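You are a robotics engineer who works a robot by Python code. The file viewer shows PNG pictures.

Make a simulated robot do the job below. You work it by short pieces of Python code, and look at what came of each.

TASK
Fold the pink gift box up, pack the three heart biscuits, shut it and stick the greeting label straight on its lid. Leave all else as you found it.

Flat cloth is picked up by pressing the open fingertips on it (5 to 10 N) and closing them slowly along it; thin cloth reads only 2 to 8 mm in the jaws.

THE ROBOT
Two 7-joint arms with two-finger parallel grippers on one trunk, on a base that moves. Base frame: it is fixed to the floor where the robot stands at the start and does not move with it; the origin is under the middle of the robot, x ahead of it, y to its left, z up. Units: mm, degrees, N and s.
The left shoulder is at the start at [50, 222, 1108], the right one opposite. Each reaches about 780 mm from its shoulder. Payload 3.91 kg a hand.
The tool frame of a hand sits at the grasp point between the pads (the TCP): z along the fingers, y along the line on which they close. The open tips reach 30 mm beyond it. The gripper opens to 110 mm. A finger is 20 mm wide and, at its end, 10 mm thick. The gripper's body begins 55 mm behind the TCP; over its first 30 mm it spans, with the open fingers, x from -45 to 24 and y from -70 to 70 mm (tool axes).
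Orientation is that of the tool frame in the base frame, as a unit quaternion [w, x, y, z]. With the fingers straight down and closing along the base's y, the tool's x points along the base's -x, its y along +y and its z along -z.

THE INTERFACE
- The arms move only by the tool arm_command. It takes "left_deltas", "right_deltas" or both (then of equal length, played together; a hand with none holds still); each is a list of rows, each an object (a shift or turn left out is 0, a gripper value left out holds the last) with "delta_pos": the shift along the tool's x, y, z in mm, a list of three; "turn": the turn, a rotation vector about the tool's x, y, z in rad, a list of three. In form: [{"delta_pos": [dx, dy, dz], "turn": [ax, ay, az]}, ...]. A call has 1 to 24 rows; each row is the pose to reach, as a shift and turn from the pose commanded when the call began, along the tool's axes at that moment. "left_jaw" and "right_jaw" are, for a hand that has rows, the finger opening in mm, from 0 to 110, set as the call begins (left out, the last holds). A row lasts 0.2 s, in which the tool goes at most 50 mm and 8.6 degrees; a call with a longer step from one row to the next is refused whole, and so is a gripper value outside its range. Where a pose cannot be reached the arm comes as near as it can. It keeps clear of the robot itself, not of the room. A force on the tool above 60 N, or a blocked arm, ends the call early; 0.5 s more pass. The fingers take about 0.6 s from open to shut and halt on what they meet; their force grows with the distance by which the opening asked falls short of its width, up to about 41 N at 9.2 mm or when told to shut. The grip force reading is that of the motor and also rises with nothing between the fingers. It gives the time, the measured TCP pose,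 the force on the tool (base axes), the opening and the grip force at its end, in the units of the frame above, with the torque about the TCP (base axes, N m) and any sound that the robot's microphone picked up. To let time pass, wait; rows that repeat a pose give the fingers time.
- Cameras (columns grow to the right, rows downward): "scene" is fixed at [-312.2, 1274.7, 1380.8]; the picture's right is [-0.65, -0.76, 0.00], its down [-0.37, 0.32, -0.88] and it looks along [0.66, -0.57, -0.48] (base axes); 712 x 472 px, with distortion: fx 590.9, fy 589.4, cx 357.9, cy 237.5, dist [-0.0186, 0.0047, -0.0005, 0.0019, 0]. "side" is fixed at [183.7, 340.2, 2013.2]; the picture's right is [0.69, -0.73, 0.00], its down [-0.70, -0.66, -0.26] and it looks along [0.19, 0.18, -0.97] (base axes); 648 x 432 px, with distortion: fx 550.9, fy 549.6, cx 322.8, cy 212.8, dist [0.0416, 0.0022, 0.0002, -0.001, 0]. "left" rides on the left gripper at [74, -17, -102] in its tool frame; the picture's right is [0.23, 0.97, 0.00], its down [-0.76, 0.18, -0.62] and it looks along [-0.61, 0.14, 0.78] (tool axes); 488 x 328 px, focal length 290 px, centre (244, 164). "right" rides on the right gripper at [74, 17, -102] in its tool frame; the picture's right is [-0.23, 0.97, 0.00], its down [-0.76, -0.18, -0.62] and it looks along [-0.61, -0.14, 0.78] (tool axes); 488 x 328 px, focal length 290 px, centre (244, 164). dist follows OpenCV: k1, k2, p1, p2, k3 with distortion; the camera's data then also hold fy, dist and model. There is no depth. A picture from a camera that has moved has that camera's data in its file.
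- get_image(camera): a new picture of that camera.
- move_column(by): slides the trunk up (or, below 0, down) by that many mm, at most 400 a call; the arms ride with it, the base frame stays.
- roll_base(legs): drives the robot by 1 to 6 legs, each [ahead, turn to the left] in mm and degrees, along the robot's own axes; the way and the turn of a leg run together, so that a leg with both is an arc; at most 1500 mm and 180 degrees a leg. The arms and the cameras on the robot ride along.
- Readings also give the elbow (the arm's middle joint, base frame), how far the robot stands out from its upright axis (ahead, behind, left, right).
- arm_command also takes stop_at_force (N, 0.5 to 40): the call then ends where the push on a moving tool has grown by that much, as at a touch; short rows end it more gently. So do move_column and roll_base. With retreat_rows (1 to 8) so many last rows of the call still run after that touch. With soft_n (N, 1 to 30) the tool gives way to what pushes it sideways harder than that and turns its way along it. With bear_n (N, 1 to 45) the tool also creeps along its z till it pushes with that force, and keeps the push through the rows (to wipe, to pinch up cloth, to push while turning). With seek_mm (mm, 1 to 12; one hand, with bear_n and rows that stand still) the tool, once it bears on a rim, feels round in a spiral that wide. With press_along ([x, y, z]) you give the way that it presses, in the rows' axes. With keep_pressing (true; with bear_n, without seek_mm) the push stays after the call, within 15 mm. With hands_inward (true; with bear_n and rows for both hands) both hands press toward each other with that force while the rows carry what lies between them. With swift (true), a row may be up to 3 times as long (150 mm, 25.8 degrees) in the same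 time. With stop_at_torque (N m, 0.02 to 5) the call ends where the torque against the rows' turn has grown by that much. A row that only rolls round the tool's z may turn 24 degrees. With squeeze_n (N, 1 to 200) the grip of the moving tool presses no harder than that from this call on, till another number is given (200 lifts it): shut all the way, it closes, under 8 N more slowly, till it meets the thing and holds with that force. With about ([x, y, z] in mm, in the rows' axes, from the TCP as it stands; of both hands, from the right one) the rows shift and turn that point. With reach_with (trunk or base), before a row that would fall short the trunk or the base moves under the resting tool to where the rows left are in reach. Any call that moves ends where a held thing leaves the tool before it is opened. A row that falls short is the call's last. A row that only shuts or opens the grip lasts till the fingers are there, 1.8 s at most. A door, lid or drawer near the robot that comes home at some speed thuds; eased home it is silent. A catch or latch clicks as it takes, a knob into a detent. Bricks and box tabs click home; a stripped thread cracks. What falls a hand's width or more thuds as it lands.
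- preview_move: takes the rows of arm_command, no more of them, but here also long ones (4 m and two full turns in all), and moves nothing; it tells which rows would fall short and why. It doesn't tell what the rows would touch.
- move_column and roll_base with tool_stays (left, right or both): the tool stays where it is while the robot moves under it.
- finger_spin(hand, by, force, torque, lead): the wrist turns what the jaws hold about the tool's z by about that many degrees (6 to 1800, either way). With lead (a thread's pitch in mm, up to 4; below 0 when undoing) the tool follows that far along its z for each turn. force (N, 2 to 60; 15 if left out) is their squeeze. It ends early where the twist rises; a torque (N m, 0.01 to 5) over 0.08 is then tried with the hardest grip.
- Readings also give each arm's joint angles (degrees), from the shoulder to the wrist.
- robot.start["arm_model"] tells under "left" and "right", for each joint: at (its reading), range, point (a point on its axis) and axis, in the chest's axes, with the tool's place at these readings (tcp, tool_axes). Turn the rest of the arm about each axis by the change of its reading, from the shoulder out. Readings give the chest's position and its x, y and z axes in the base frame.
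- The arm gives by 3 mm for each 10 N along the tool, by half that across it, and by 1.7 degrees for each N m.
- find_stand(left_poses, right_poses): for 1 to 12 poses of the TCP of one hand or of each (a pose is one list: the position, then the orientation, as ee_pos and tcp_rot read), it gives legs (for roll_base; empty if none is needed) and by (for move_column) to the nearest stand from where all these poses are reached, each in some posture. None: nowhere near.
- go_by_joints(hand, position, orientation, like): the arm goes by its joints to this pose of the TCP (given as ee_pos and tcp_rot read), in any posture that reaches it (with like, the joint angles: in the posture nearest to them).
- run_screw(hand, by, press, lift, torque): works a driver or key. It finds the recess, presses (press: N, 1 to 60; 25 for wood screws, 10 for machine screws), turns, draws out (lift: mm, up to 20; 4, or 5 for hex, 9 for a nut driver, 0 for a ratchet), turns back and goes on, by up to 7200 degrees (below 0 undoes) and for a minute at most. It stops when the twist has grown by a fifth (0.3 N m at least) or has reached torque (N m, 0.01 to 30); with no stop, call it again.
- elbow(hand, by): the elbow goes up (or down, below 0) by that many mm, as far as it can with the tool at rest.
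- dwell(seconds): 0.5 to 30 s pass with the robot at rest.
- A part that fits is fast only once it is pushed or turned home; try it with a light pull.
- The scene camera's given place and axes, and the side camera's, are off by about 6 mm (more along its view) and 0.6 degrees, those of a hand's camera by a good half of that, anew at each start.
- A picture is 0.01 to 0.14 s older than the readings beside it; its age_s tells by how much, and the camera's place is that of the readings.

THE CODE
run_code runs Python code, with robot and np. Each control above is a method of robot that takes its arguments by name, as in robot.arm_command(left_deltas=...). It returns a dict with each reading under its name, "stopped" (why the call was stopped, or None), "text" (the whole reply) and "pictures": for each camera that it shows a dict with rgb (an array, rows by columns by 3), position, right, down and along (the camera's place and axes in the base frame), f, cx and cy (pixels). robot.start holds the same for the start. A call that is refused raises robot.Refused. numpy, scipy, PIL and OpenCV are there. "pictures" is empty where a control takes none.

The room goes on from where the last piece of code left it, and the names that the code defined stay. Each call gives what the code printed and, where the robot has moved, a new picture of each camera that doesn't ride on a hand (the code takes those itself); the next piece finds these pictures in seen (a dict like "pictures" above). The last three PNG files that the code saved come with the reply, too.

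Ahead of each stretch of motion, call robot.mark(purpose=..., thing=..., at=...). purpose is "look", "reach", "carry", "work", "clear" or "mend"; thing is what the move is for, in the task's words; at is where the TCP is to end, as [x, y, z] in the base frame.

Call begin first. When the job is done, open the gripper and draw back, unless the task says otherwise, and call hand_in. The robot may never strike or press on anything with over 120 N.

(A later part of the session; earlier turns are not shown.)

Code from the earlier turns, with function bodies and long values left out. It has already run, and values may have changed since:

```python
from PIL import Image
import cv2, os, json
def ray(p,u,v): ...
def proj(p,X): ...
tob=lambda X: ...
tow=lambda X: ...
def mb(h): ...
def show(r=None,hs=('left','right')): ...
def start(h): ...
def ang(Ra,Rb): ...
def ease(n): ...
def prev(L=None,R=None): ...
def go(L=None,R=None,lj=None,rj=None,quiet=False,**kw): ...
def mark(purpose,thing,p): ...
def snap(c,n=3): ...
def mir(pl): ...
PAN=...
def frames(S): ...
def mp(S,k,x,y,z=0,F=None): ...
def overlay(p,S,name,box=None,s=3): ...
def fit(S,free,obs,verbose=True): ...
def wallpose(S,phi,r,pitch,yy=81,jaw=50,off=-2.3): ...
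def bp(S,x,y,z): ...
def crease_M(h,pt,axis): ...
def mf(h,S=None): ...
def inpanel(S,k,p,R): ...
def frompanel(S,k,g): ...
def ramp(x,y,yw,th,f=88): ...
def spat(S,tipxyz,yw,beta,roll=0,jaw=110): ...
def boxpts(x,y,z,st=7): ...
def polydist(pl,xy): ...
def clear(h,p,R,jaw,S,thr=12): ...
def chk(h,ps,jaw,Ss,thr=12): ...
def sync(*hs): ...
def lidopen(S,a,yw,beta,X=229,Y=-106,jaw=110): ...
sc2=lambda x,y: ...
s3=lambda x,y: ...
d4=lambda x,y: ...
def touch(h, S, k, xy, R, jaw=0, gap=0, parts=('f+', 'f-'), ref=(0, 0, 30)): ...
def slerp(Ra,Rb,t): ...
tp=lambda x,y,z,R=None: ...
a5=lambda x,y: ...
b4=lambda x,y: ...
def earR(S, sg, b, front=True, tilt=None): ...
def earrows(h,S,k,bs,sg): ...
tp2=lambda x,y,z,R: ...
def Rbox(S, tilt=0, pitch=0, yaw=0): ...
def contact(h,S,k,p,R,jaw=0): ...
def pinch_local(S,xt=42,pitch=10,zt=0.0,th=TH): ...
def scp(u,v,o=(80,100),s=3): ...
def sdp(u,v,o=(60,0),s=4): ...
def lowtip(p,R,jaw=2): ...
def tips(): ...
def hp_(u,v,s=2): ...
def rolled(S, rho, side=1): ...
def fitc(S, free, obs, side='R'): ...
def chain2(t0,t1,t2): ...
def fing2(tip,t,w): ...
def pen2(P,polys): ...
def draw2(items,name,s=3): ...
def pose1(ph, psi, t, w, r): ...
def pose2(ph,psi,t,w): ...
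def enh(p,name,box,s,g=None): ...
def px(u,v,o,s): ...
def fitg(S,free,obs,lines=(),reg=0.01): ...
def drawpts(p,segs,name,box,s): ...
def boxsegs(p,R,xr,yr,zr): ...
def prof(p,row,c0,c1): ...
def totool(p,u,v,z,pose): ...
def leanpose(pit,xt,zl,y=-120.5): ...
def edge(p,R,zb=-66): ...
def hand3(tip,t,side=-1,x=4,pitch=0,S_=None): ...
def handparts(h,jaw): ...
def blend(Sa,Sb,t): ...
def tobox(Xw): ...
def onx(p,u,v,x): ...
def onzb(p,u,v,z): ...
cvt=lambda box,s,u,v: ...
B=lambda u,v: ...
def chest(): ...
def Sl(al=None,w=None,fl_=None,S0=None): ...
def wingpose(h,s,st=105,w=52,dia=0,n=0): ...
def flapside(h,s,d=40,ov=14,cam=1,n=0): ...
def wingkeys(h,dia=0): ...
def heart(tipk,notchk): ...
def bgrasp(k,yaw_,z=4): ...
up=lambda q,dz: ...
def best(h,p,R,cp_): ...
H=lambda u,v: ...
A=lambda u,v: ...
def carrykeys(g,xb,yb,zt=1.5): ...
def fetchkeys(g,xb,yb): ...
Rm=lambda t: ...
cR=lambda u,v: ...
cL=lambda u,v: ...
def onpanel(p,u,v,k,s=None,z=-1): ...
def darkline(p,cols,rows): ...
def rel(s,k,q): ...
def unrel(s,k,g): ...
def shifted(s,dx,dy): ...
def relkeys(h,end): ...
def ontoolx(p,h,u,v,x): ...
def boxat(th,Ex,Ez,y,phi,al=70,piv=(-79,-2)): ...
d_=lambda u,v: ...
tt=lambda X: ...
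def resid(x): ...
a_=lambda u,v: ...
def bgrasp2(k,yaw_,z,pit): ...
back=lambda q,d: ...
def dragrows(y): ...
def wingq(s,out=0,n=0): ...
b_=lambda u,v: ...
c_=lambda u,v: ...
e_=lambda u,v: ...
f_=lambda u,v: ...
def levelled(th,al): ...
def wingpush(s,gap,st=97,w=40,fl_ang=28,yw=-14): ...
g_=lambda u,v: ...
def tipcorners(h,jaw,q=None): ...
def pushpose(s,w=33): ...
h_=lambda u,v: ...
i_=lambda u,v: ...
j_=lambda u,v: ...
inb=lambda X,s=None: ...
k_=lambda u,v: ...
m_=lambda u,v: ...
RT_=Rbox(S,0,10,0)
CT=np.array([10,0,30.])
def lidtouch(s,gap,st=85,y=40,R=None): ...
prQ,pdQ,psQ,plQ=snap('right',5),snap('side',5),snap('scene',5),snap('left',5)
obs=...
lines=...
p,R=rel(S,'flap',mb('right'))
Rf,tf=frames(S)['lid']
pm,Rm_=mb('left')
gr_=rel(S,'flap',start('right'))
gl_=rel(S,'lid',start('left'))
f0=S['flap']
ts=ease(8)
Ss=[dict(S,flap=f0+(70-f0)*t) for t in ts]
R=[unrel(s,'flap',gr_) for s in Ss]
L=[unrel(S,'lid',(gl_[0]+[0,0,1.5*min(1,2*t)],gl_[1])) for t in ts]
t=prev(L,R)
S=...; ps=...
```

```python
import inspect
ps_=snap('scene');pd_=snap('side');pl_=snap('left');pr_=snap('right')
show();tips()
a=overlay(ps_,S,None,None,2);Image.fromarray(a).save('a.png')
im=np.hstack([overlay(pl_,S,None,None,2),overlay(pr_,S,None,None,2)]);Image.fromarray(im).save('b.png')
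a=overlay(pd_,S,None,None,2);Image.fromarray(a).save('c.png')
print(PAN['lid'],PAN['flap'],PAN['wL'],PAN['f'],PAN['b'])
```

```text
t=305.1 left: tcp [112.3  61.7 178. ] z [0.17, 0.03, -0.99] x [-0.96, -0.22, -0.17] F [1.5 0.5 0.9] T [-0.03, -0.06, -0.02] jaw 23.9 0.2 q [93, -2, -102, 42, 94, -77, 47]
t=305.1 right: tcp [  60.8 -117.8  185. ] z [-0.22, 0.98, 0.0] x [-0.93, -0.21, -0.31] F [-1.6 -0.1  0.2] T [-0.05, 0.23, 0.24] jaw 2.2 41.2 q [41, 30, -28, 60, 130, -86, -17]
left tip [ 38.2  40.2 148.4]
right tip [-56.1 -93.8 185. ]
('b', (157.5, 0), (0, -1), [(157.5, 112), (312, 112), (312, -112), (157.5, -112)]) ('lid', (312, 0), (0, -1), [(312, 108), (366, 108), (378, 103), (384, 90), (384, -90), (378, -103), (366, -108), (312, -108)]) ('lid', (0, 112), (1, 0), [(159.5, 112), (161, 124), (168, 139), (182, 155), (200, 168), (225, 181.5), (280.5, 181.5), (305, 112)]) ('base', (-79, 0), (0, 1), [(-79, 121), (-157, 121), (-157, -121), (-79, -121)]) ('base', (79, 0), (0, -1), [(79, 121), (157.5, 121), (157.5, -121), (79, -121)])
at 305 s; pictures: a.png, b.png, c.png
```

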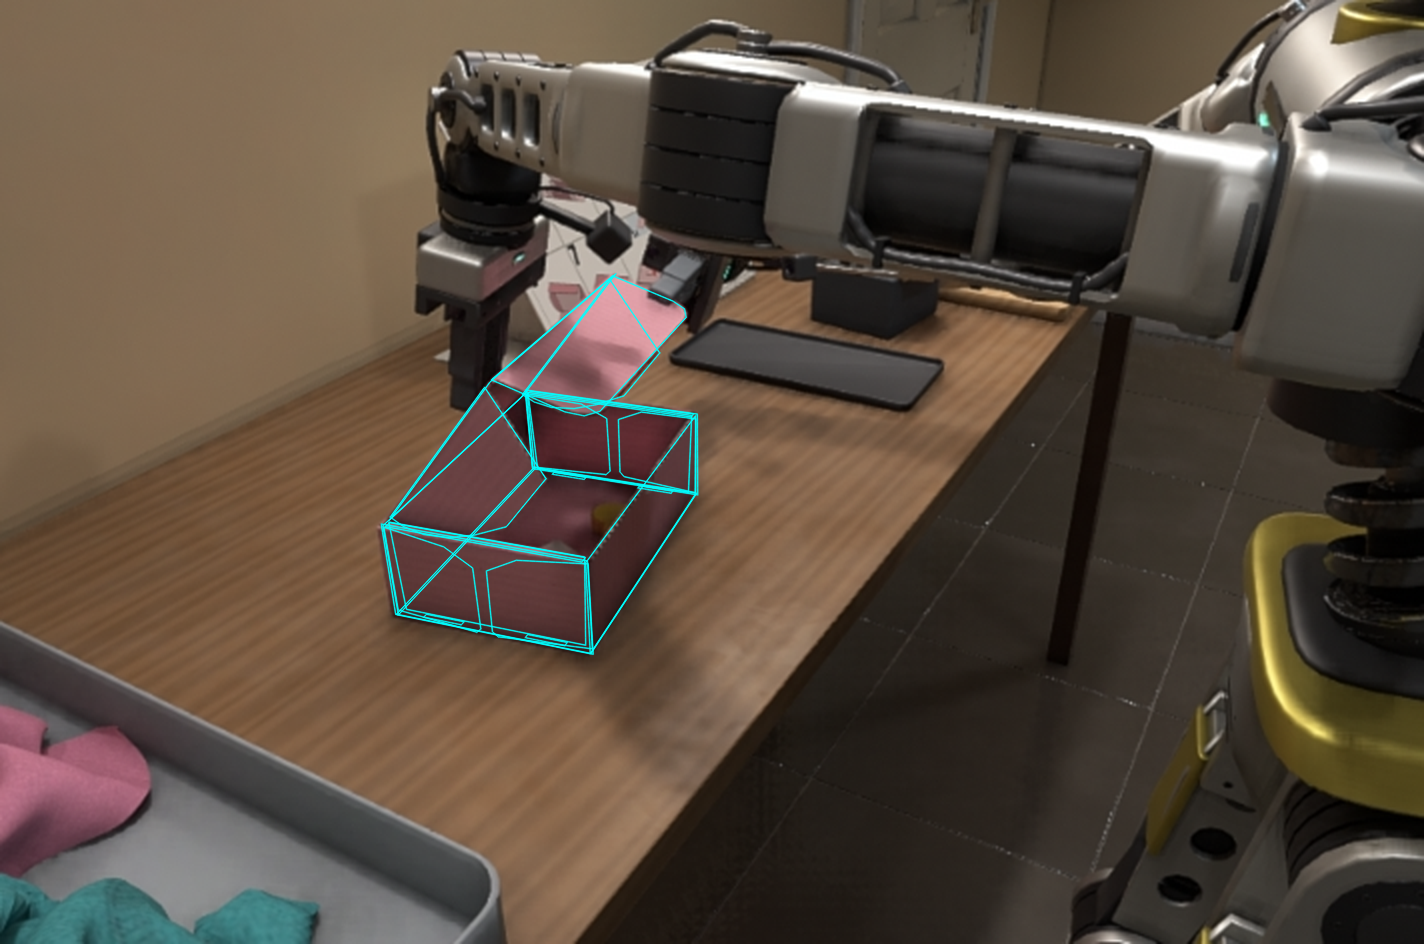

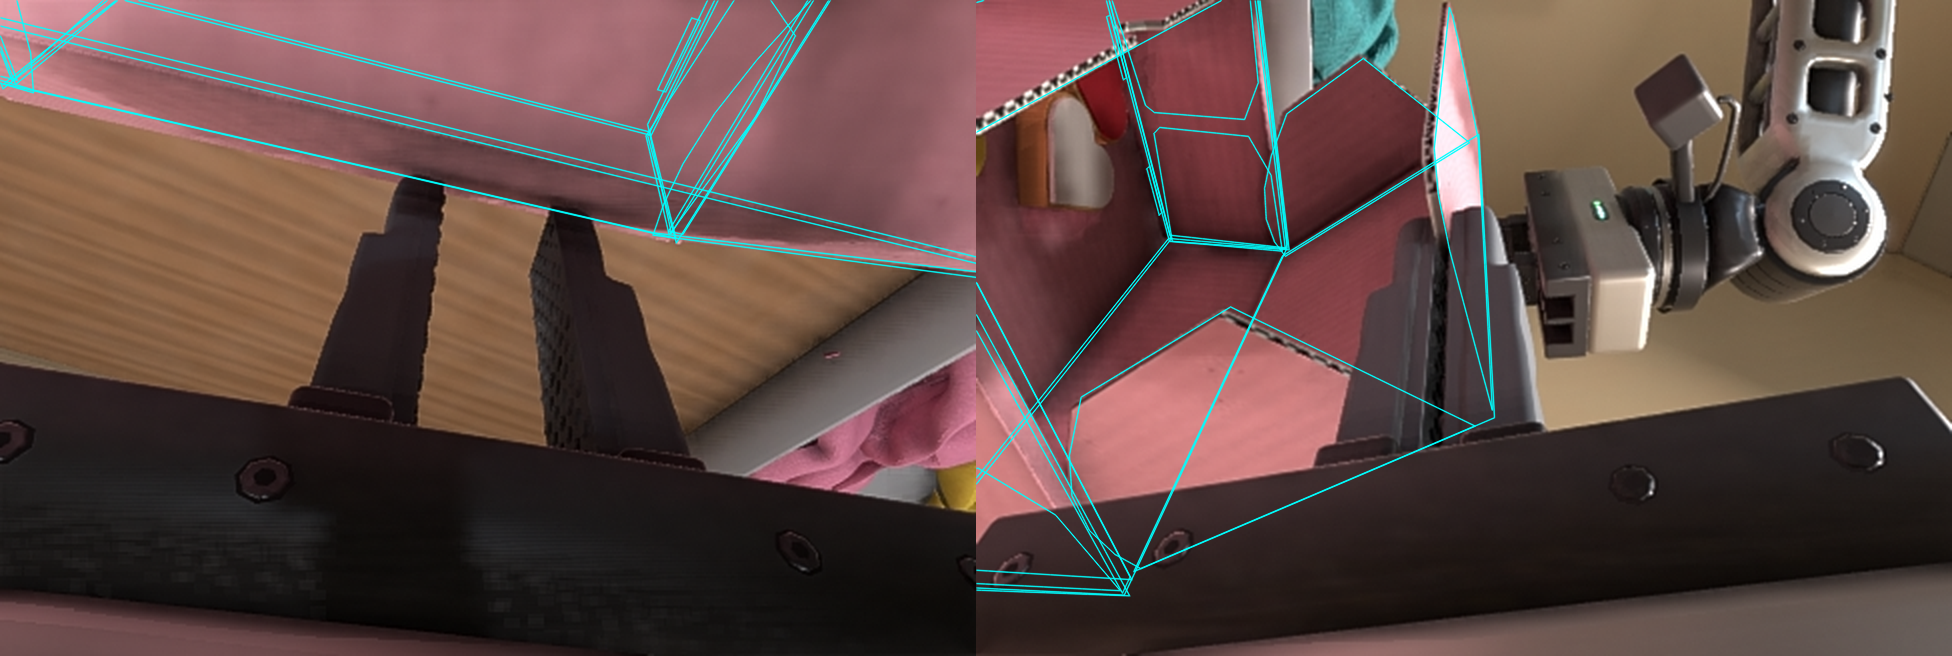

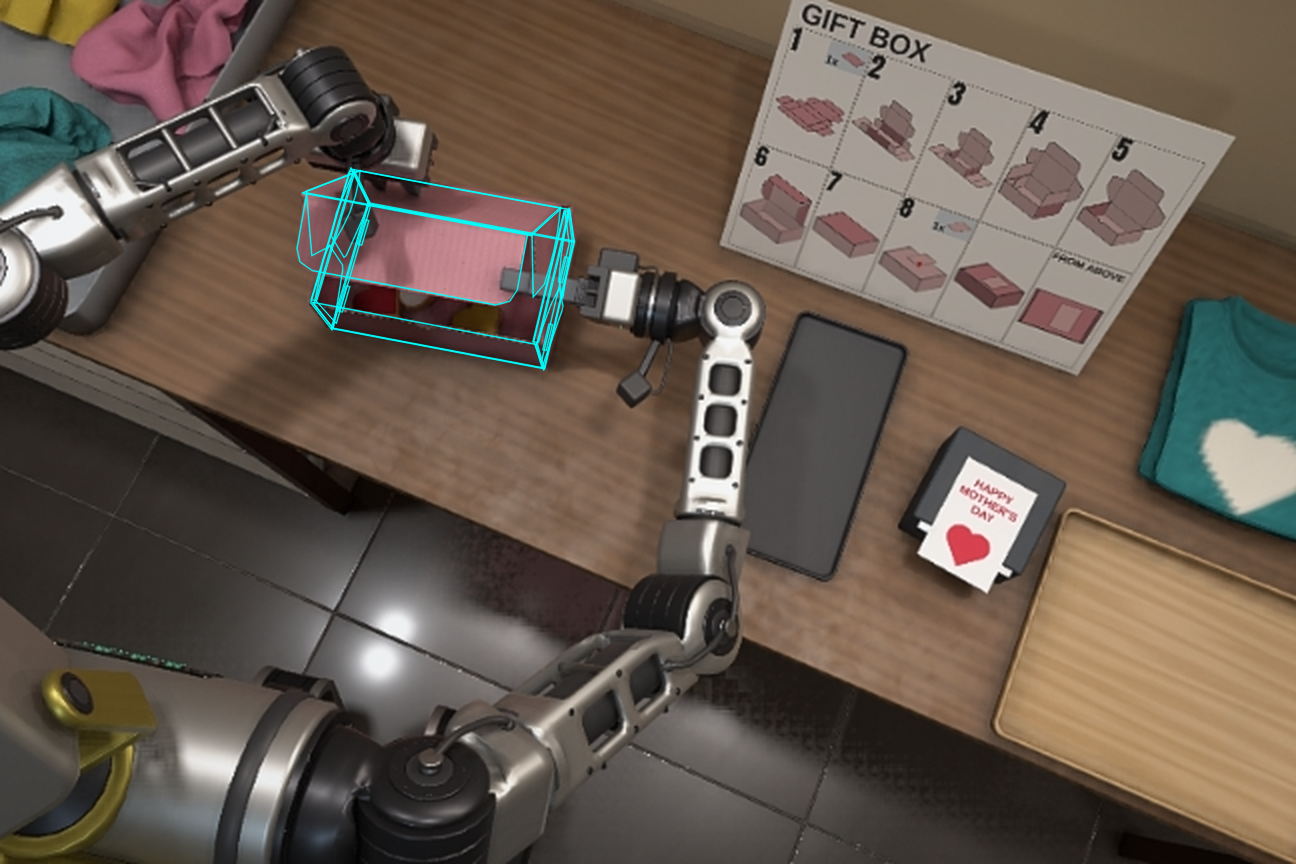

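```python
def inbox(P,s=None):
    s=s or S;Rf,tf=frames(s)['base'];return (np.atleast_2d(P)-tf)@Rf
for al,ph in [(53,70),(53,103),(40,103),(33,103),(28,103),(24,103),(24,98)]:
    s=Sl(al,None,ph);p,R=unrel(s,'flap',gr_)
    cam=p+R@np.array([74,17,-102])
    print(al,ph,'tip',inbox(mp(s,'flap',384,0,-2.3))[0],inbox(mp(s,'flap',384,0,0))[0],'tcp',inbox(p)[0],'cam',inbox(cam)[0],'fing low',inbox(np.array([p+R@np.array([10,y,z]) for y in(-11,11) for z in(0,30)]))[:,2].min().round(1))
# left camera cube in the right camera picture
p,R=mb('left')
im=cv2.resize(pr_['rgb'],None,fx=4,fy=4,interpolation=cv2.INTER_LANCZOS4)
for x in range(60,121,10):
    for z in range(-140,-79,10):
        uv=(proj(pr_,tow(p+R@np.array([x,-17,z])))[0]+.5)*4;cv2.circle(im,tuple(np.round(uv).astype(int)),3,(0,255,0) if (x==70 and z==-100) else (255,255,0),-1)
Image.fromarray(im[:700,1000:]).save('a.png')
```

```text
53 70 tip [-81.8   0.  181.1] [-81.1   0.  178.9] tcp [ -55.3 -122.3  184.7] cam [-130.9 -224.2  176.8] fing low 171.1
53 103 tip [-59.9   0.  146.6] [-58.1  -0.  145.1] tcp [ -39.6 -122.3  164.1] cam [ -98.7 -224.2  116.2] fing low 149.4
40 103 tip [-71.8   0.  113.2] [-69.8   0.  112.2] tcp [ -56.  -122.3  134.8] cam [-102.8 -224.2   74.9] fing low 121.1
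33 103 tip [-75.    0.   94.4] [-72.9   0.   93.6] tcp [ -62.  -122.3  117.8] cam [-101.2 -224.2   52.6] fing low 104.8
28 103 tip [-75.9  -0.   80.8] [-73.7  -0.   80.2] tcp [ -65.  -122.3  105.2] cam [ -98.3 -224.2   36.9] fing low 92.9
24 103 tip [-75.8   0.   69.9] [-73.5   0.   69.5] tcp [ -66.6 -122.3   95. ] cam [ -95.  -224.2   24.5] fing low 83.3
24 98 tip [-81.8   0.   71.5] [-79.6   0.   70.8] tcp [ -70.5 -122.3   95.7] cam [-105.  -224.2   27.9] fing low 83.3
at 305 s; pictures: a.png
```

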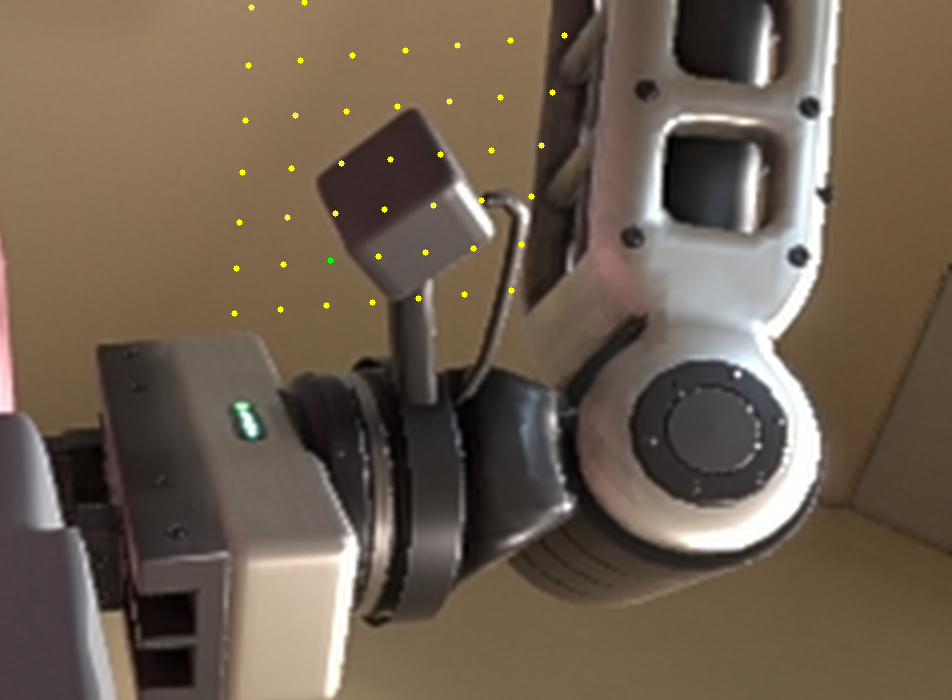

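```python
for al,ph in [(53,90),(53,103),(40,103),(33,103),(28,103),(26,103),(24,103)]:
    s=Sl(al,None,ph);p,R=unrel(s,'flap',gr_);print(al,ph,clear('right',p,R,2.2,s,10))
    p,R=lidtouch(s,0,87);print('   left',clear('left',p,R,24,s,10))
Rr=[unrel(Sl(None,None,ph),'flap',gr_) for ph in np.linspace(70,102,9)[1:]]
prev(None,Rr+[unrel(Sl(al,None,103),'flap',gr_) for al in (50,45,40,35,30,27,25)])
```

```text
53 90 [('f+', 'flap', 0), ('f-', 'flap', 3), ('f-', 'wR', 2)]
   left [('f+', 'lid', 0), ('f-', 'lid', 0)]
53 103 [('f+', 'flap', 0), ('f+', 'wR', 8), ('f-', 'flap', 3), ('f-', 'wR', -1)]
   left [('f+', 'lid', 0), ('f-', 'lid', 0)]
40 103 [('f+', 'flap', 0), ('f+', 'wR', 8), ('f-', 'flap', 3), ('f-', 'wR', -1)]
   left [('f+', 'lid', 0), ('f-', 'lid', 0)]
33 103 [('f+', 'flap', 0), ('f+', 'wR', 8), ('f-', 'flap', 3), ('f-', 'wR', -1)]
   left [('f+', 'lid', 0), ('f-', 'lid', 0)]
28 103 [('f+', 'flap', 0), ('f+', 'wR', 8), ('f-', 'flap', 3), ('f-', 'wR', -1), ('cam', 'table', 5)]
   left [('f+', 'lid', 0), ('f-', 'lid', 0)]
26 103 [('f+', 'flap', 0), ('f+', 'wR', 8), ('f-', 'flap', 3), ('f-', 'wR', -1), ('f-', 'oR', 7), ('f-', 'sR', 7), ('f-', 'iR', 7), ('cam', 'table', -1)]
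   left [('f+', 'lid', 0), ('f-', 'lid', 0)]
24 103 [('f+', 'f', 9), ('f+', 'flap', 0), ('f+', 'wR', 8), ('f+', 'oR', 5), ('f+', 'sR', 5), ('f+', 'iR', 6), ('f-', 'flap', 3), ('f-', 'eFR', 8), ('f-', 'wR', -1), ('f-', 'oR', 2), ('f-', 'sR', 2), ('f-', 'iR', 3), ('cam', 'table', -7)]
   left [('f+', 'lid', 0), ('f-', 'lid', 0)]
PREVIEW 0 15 every row is in reach
at 305 s; pictures: scene, side
```

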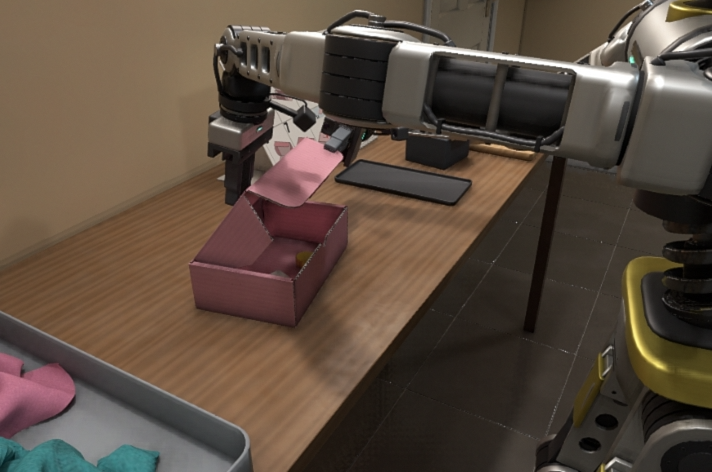

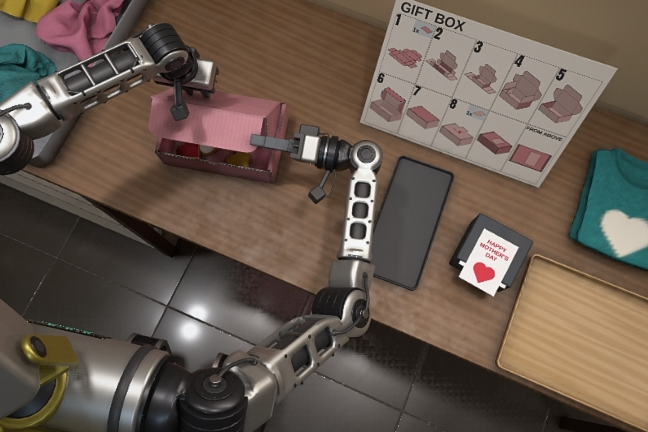

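```python
Rr=[unrel(Sl(None,None,ph),'flap',gr_) for ph in np.linspace(70,100,9)[1:]]
mark('work','front flap of the gift box lid',Rr[-1][0])
r=go(None,Rr,stop_at_force=12)
if not r['stopped']: S['flap']=100.
ps_=snap('scene');pr_=snap('right');pl_=snap('left')
Image.fromarray(overlay(ps_,S,None,(150,100,420,350),4)).save('a.png')
Image.fromarray(np.hstack([overlay(pr_,S,None,None,2),overlay(pl_,S,None,None,2)])).save('b.png')
```

```text
> right joints allow a turn about the tool's z of: [230.0, -120.0]
t=307.1 left: tcp [112.5  61.7 178.2] z [0.17, 0.03, -0.98] x [-0.96, -0.22, -0.17] F [2.5 0.8 1.1] T [-0.0, -0.03, 0.01] jaw 23.9 0.1 q [93, -2, -102, 42, 94, -77, 47]
t=307.1 right: tcp [  75.  -114.9  165.4] z [-0.22, 0.98, 0.0] x [-0.65, -0.15, -0.75] F [-1.6 -0.4 -1.2] T [-0.09, 0.2, 0.32] jaw 2.2 41.1 q [44, 26, -26, 50, 126, -91, -51]
at 307 s; pictures: scene, side, a.png, b.png
```

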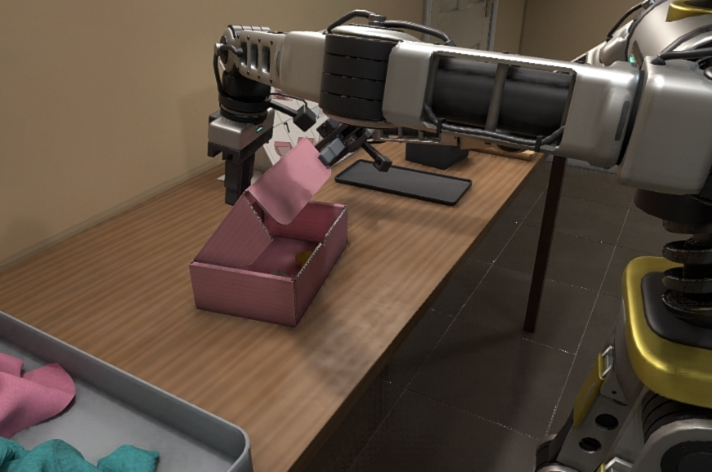

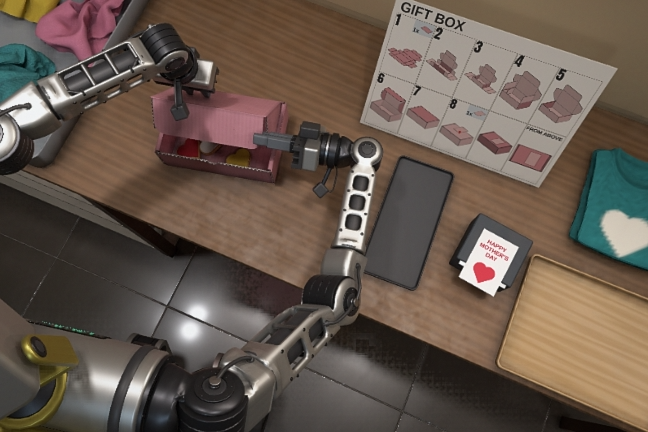

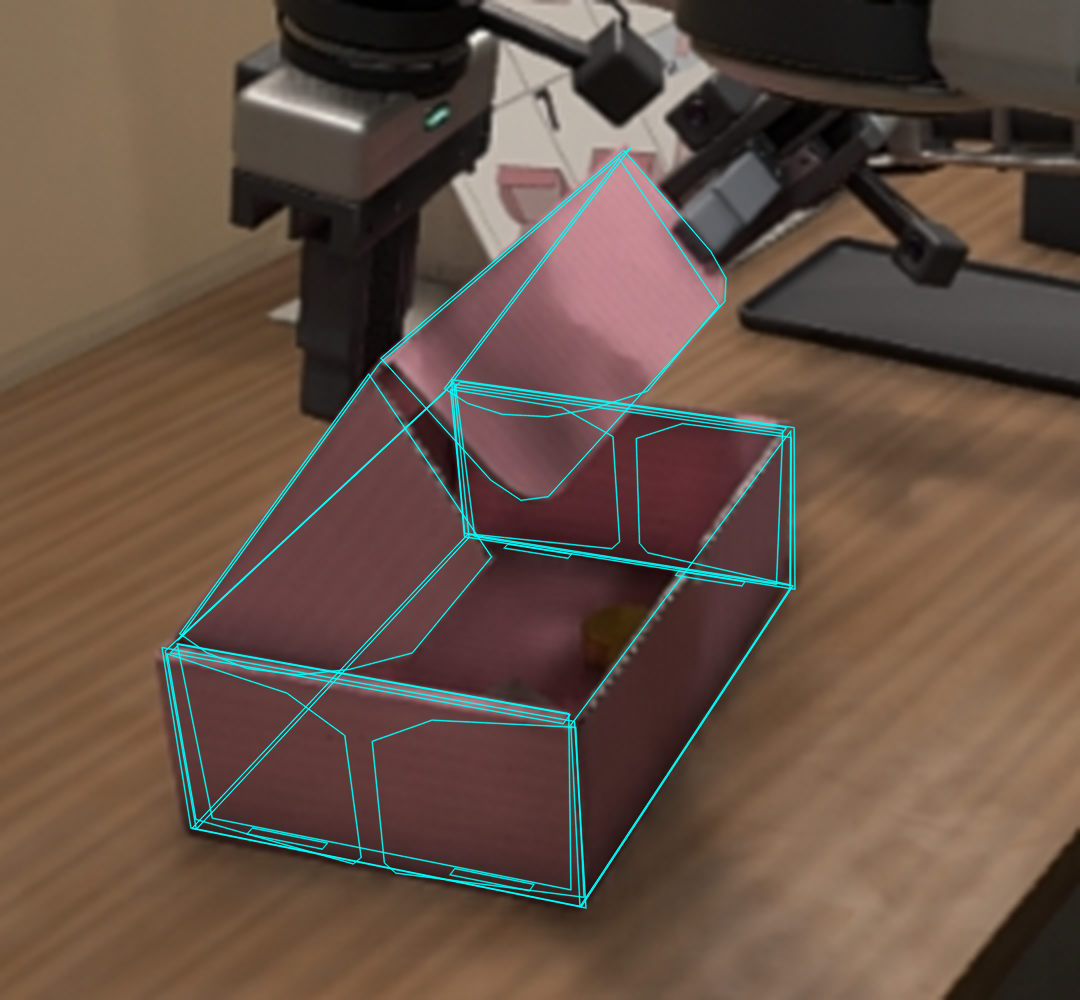

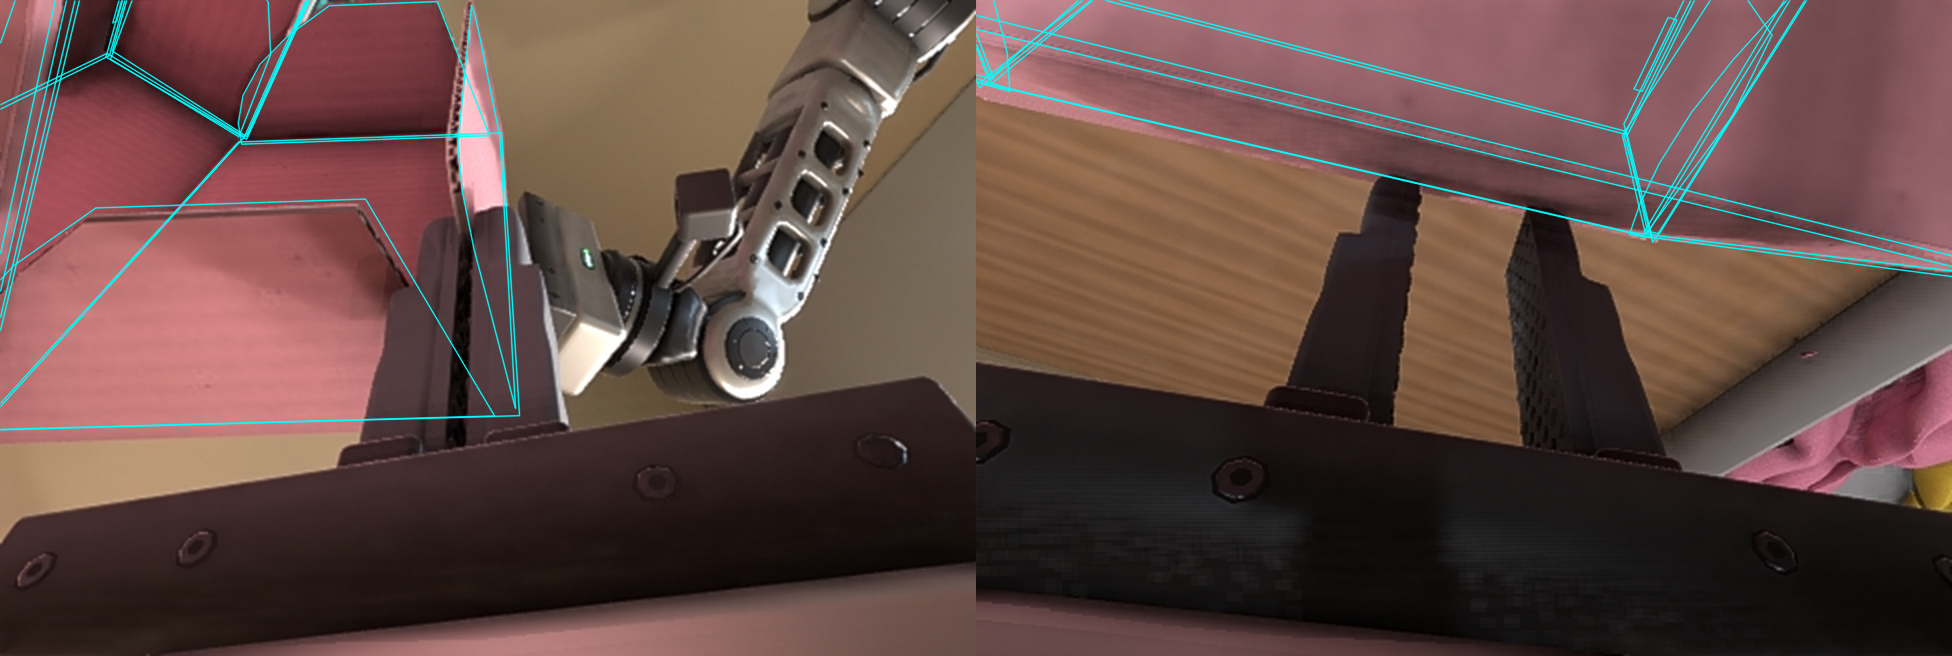

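```python
al0=180-S['b']-S['lid']
Rf,tf=frames(S)['lid'];p,R=start('left');c=Rf.T@(p+R@CT-tf);print(al0,c)
ST_,Y_,GAP_=c[0]-157.5,c[1],-2.3-c[2];print(ST_,Y_,GAP_, np.abs(R-RT_).max())
ts=ease(9)
Ss=[Sl(al0+(34-al0)*t,None,100+3*min(1,t*1.5)) for t in ts]
L=[lidtouch(s,GAP_,ST_,Y_,R) for s in Ss];Rr=[unrel(s,'flap',gr_) for s in Ss]
t=prev(L,Rr)
if 'every row is in reach' in t:
    mark('work','lid of the gift box',Rr[-1][0])
    r=go(L,Rr,stop_at_force=10)
    if not r['stopped']: S=Ss[-1]
    ps_=snap('scene');pr_=snap('right');pl_=snap('left');pd_=snap('side')
    Image.fromarray(overlay(ps_,S,None,(150,100,420,350),4)).save('a.png')
    Image.fromarray(np.hstack([overlay(pr_,S,None,None,2),overlay(pl_,S,None,None,2)])).save('b.png')
    Image.fromarray(overlay(pd_,S,None,(130,60,340,210),5)).save('c.png')
```

```text
52.89878255221779 [244.   40.2  -0.2]
86.47701413063194 40.20110312915626 -2.0856465650676093 0.007124103230324107
PREVIEW 9 9 every row is in reach
  > left joints allow a turn about the tool's z of: [220.0, -120.0]
  > right joints allow a turn about the tool's z of: [260.0, -90.0]
t=309.6 left: tcp [ 93.5  56.8 157.5] z [0.17, 0.03, -0.98] x [-0.96, -0.22, -0.17] F [ 2.8 -0.3  3.3] T [0.03, -0.06, 0.0] jaw 23.9 0.0 q [92, 1, -103, 52, 92, -75, 54]
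t=309.6 right: tcp [  55.3 -118.4  120.8] z [-0.22, 0.97, 0.0] x [-0.33, -0.07, -0.94] F [-1.9 -0.7  0.3] T [-0.07, 0.31, 0.33] jaw 1.8 40.7 q [38, 24, -23, 49, 122, -92, -78]
at 310 s; pictures: scene, side, a.png, b.png, c.png
```

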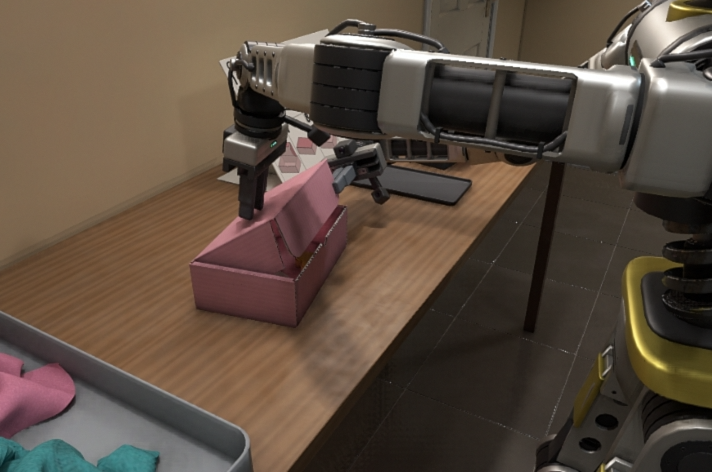

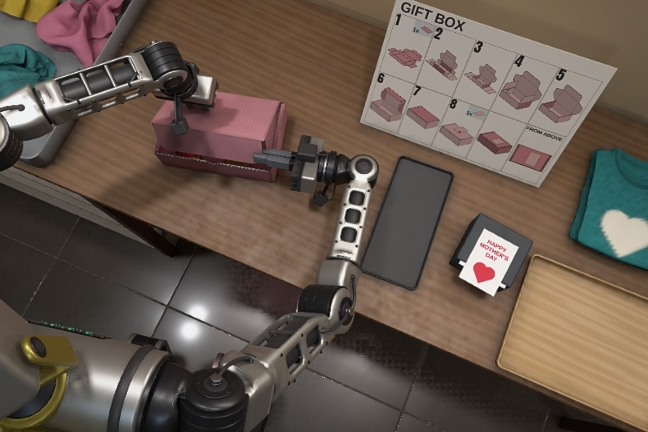

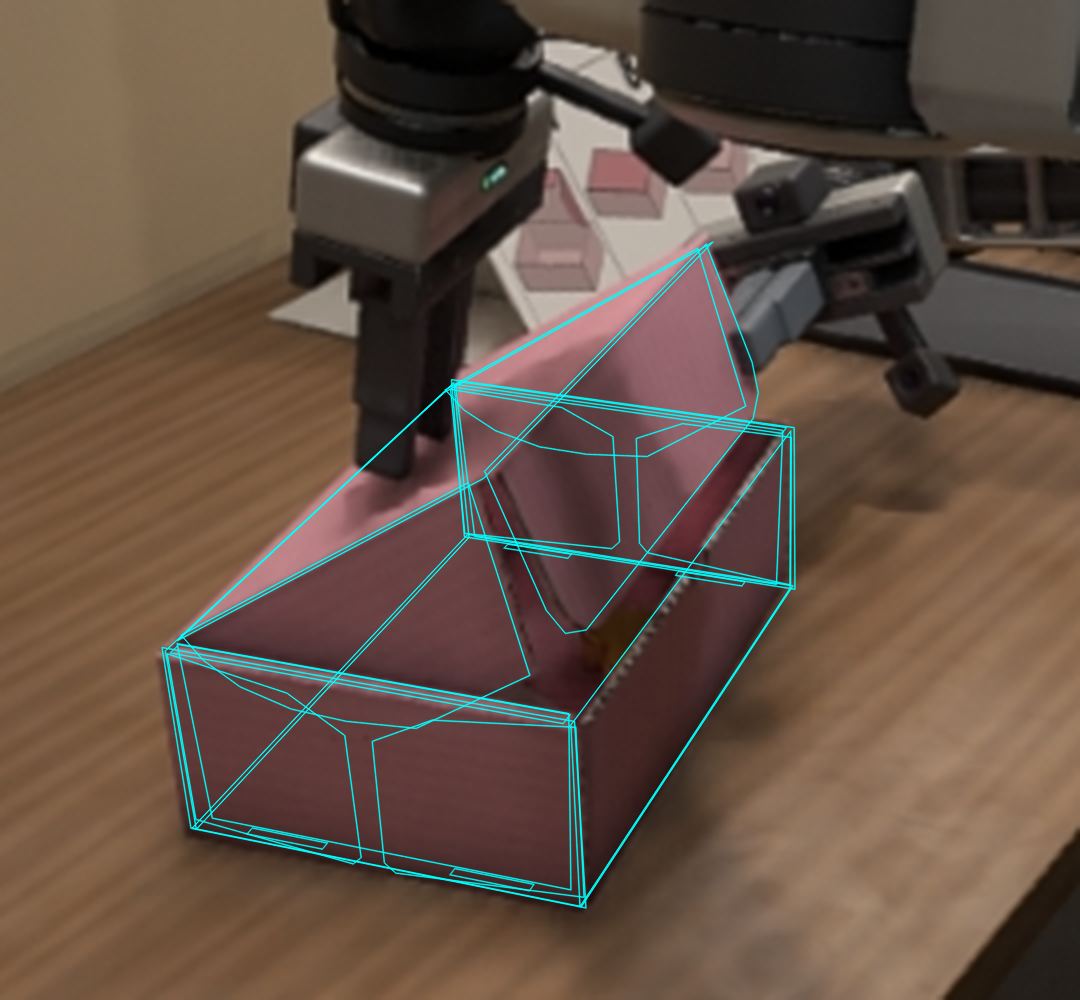

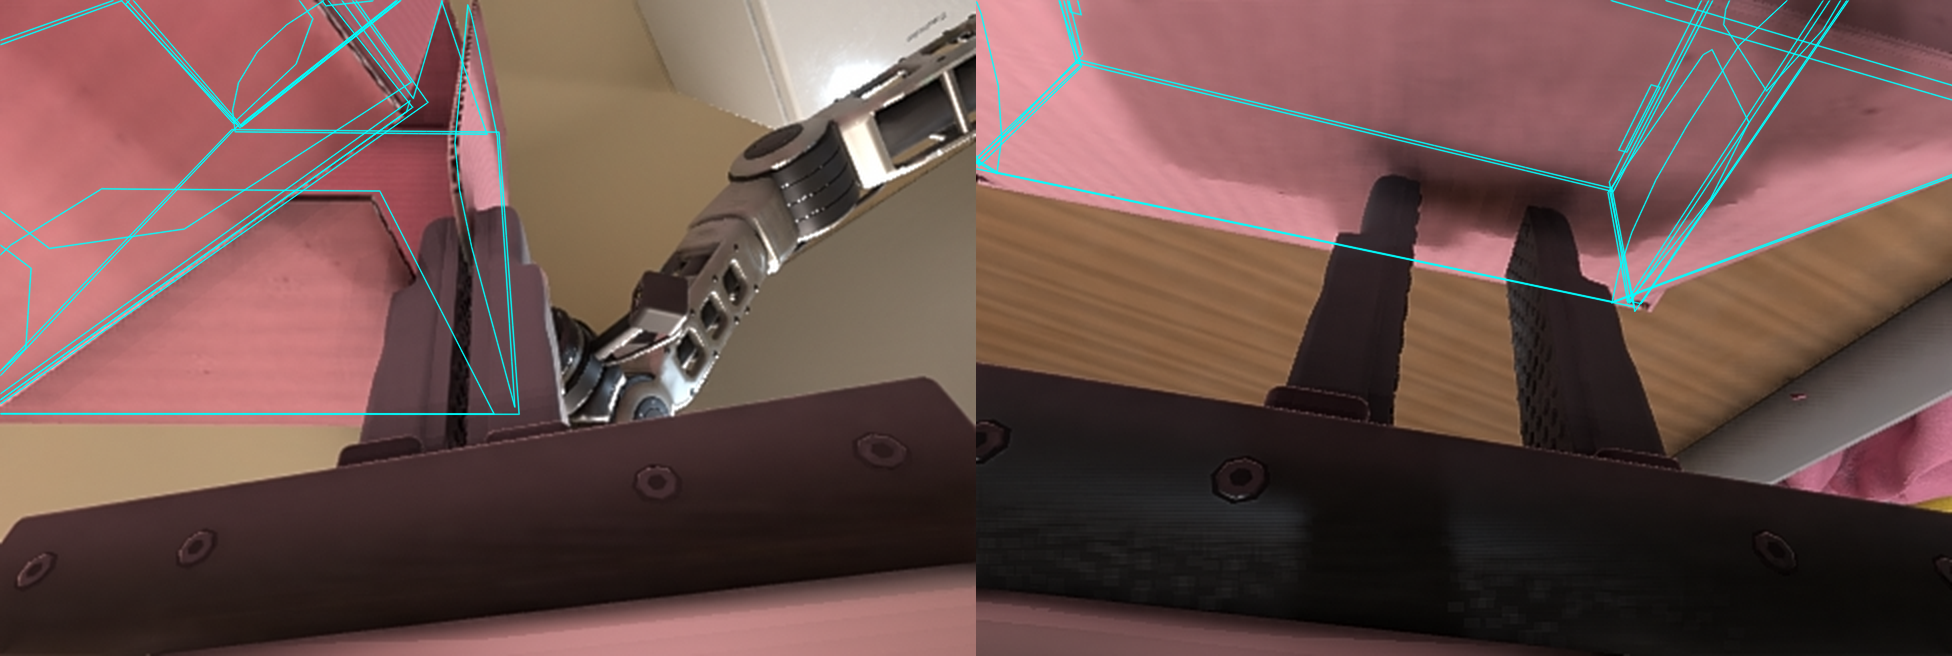

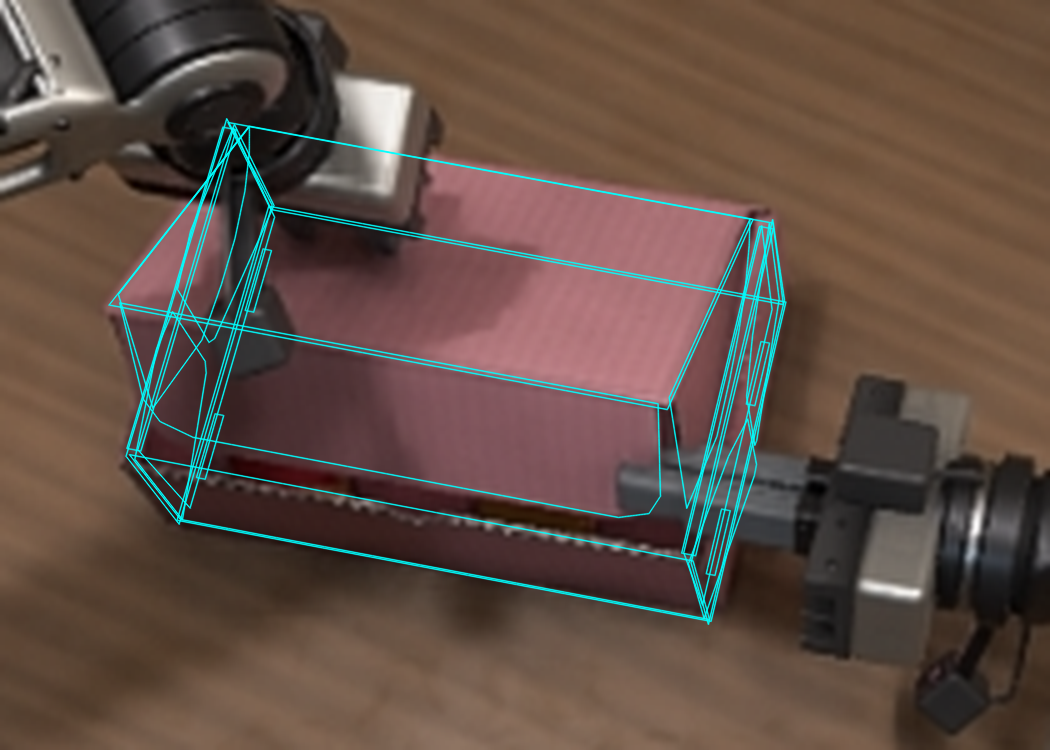

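```python
ps_=snap('scene',6);pd_=snap('side',6);pr_=snap('right',4)
def crop(p,box,s,g=0.7):
    a=p['rgb'][box[1]:box[3],box[0]:box[2]].astype(float)/255
    a=(np.clip(a**g,0,1)*255).astype(np.uint8);return cv2.resize(a,None,fx=s,fy=s,interpolation=cv2.INTER_CUBIC)
Image.fromarray(crop(ps_,(255,150,360,300),8)).save('a.png')
Image.fromarray(crop(pd_,(145,115,295,190),9)).save('b.png')
Image.fromarray(crop(pr_,(130,0,290,150),7,0.8)).save('c.png')
Rf,tf=frames(S)['base']
for p in (ps_,pd_): print((tob(p['position'])-tf)@Rf)
```

```text
[-364.2  744.3  520.6]
[-444.2 -305.2 1162.5]
at 310 s; pictures: a.png, b.png, c.png
```

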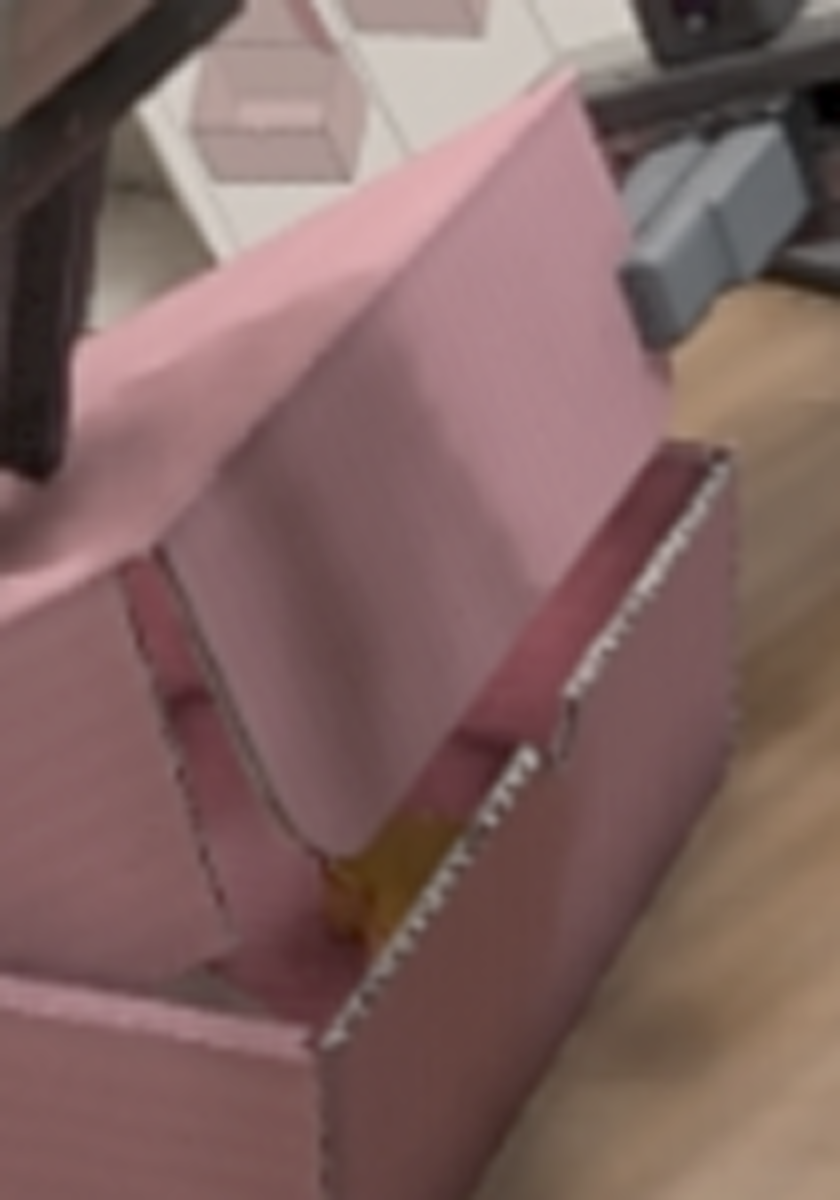

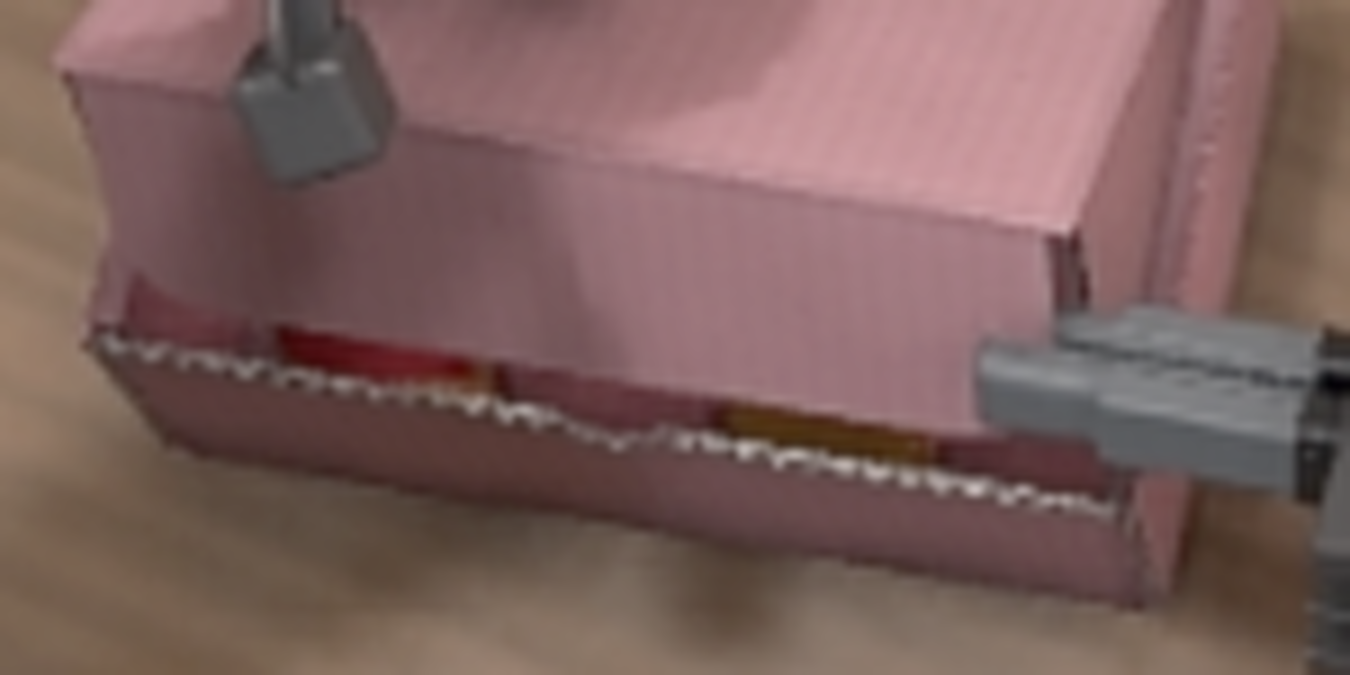

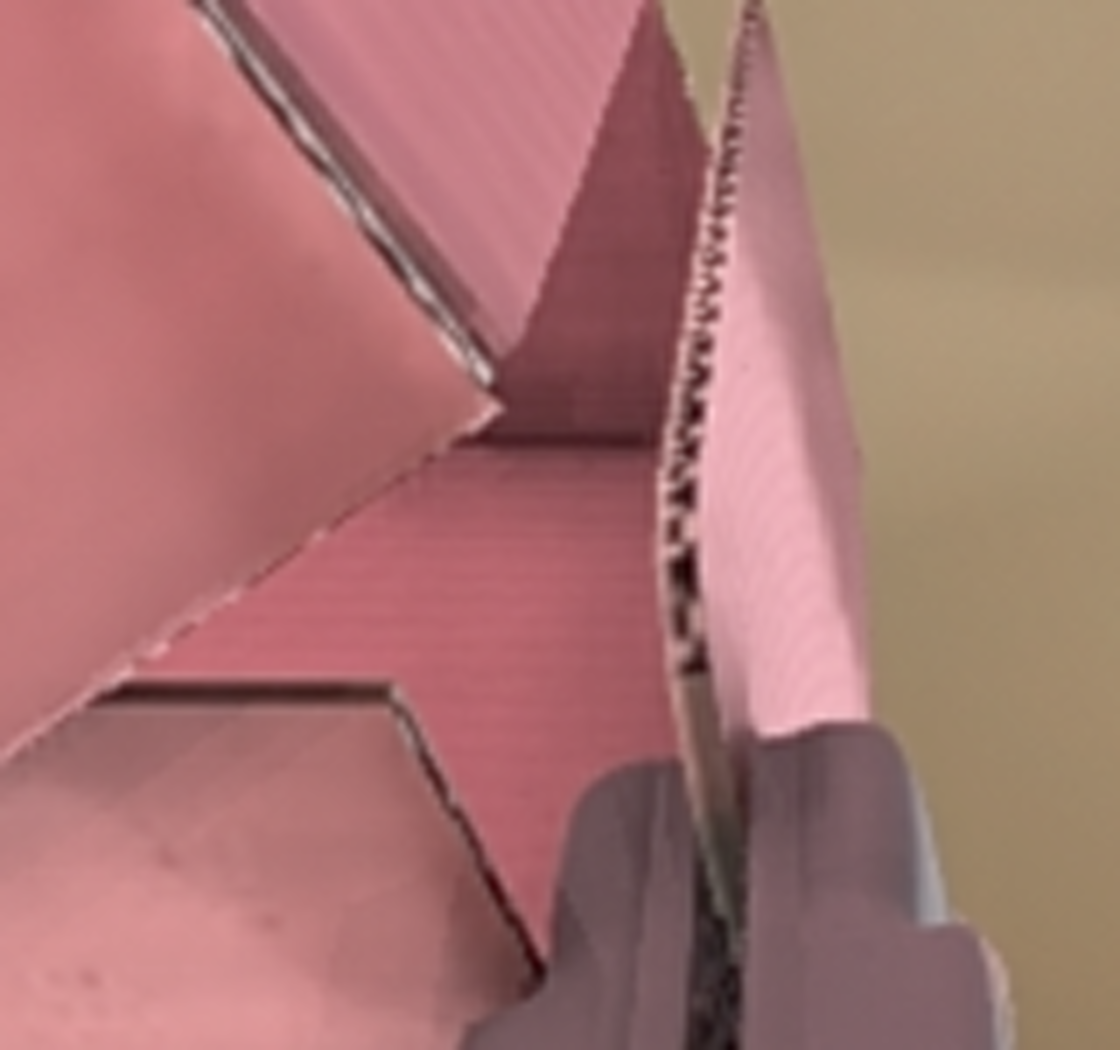

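```python
def cr(box,s,u,v): return (box[0]+(u+.5)/s-.5, box[1]+(v+.5)/s-.5)
def rayb(p,uv):
    o,r=ray(p,*uv);Rf,tf=frames(S)['base'];return (o-tf)@Rf,r@Rf
def atz(p,uv,z):
    o,r=rayb(p,uv);return o+r*(z-o[2])/r[2]
print('model tip',inbox(mp(S,'flap',384,0,-2.3)),'wall top',inbox(mp(S,'f',-157,0,-1)))
B1=(255,150);B2=(145,115)
for nm,z,p,B,s,pts in [('tip side',96,pd_,B2,9,[(280,326),(480,362),(730,404),(920,434)]),('wall side',77,pd_,B2,9,[(115,346),(300,380),(520,411),(700,443),(880,474),(1100,508)]),
  ('tip scene',96,ps_,B1,8,[(400,812),(470,706),(550,590),(660,445)]),('wall scene',77,ps_,B1,8,[(335,1038),(440,880),(525,758),(578,685),(720,465)]),
  ('crease side',166,pd_,B2,9,[(70,74),(500,142),(800,190),(1050,232)]),('crease scene',166,ps_,B1,8,[(160,545),(350,325),(570,78)])]:
    print(nm,[np.round(atz(p,cr(B,s,*uv),z)[:2],1).tolist() for uv in pts])
print('model crease',inbox(mp(S,'flap',312,0,-2.3)),inbox(mp(S,'lid',312,0,-2.3)))
```

```text
model tip [[-74.7  -0.   97.1]] wall top [[-79.7  -0.   77. ]]
tip side [[555.0, 1157.8], [584.2, 1078.5], [621.8, 980.3], [650.9, 906.2]]
wall side [[516.3, 1219.5], [543.3, 1145.4], [578.8, 1059.8], [605.4, 988.1], [632.4, 916.8], [666.6, 830.6]]
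tip scene [[1380.0, -306.6], [1427.2, -418.8], [1481.8, -553.9], [1552.9, -745.2]]
wall scene [[1278.0, -140.8], [1337.6, -289.5], [1386.7, -417.7], [1417.4, -500.9], [1530.0, -776.2]]
crease side [[587.1, 1260.6], [651.6, 1096.6], [696.3, 982.1], [732.8, 886.4]]
crease scene [[1603.7, -360.4], [1720.5, -649.2], [1879.0, -1053.0]]
model crease [[-48.9  -0.  164.3]] [[-47.   0. 165.]]
at 310 s; pictures: none, as the robot has not moved
```

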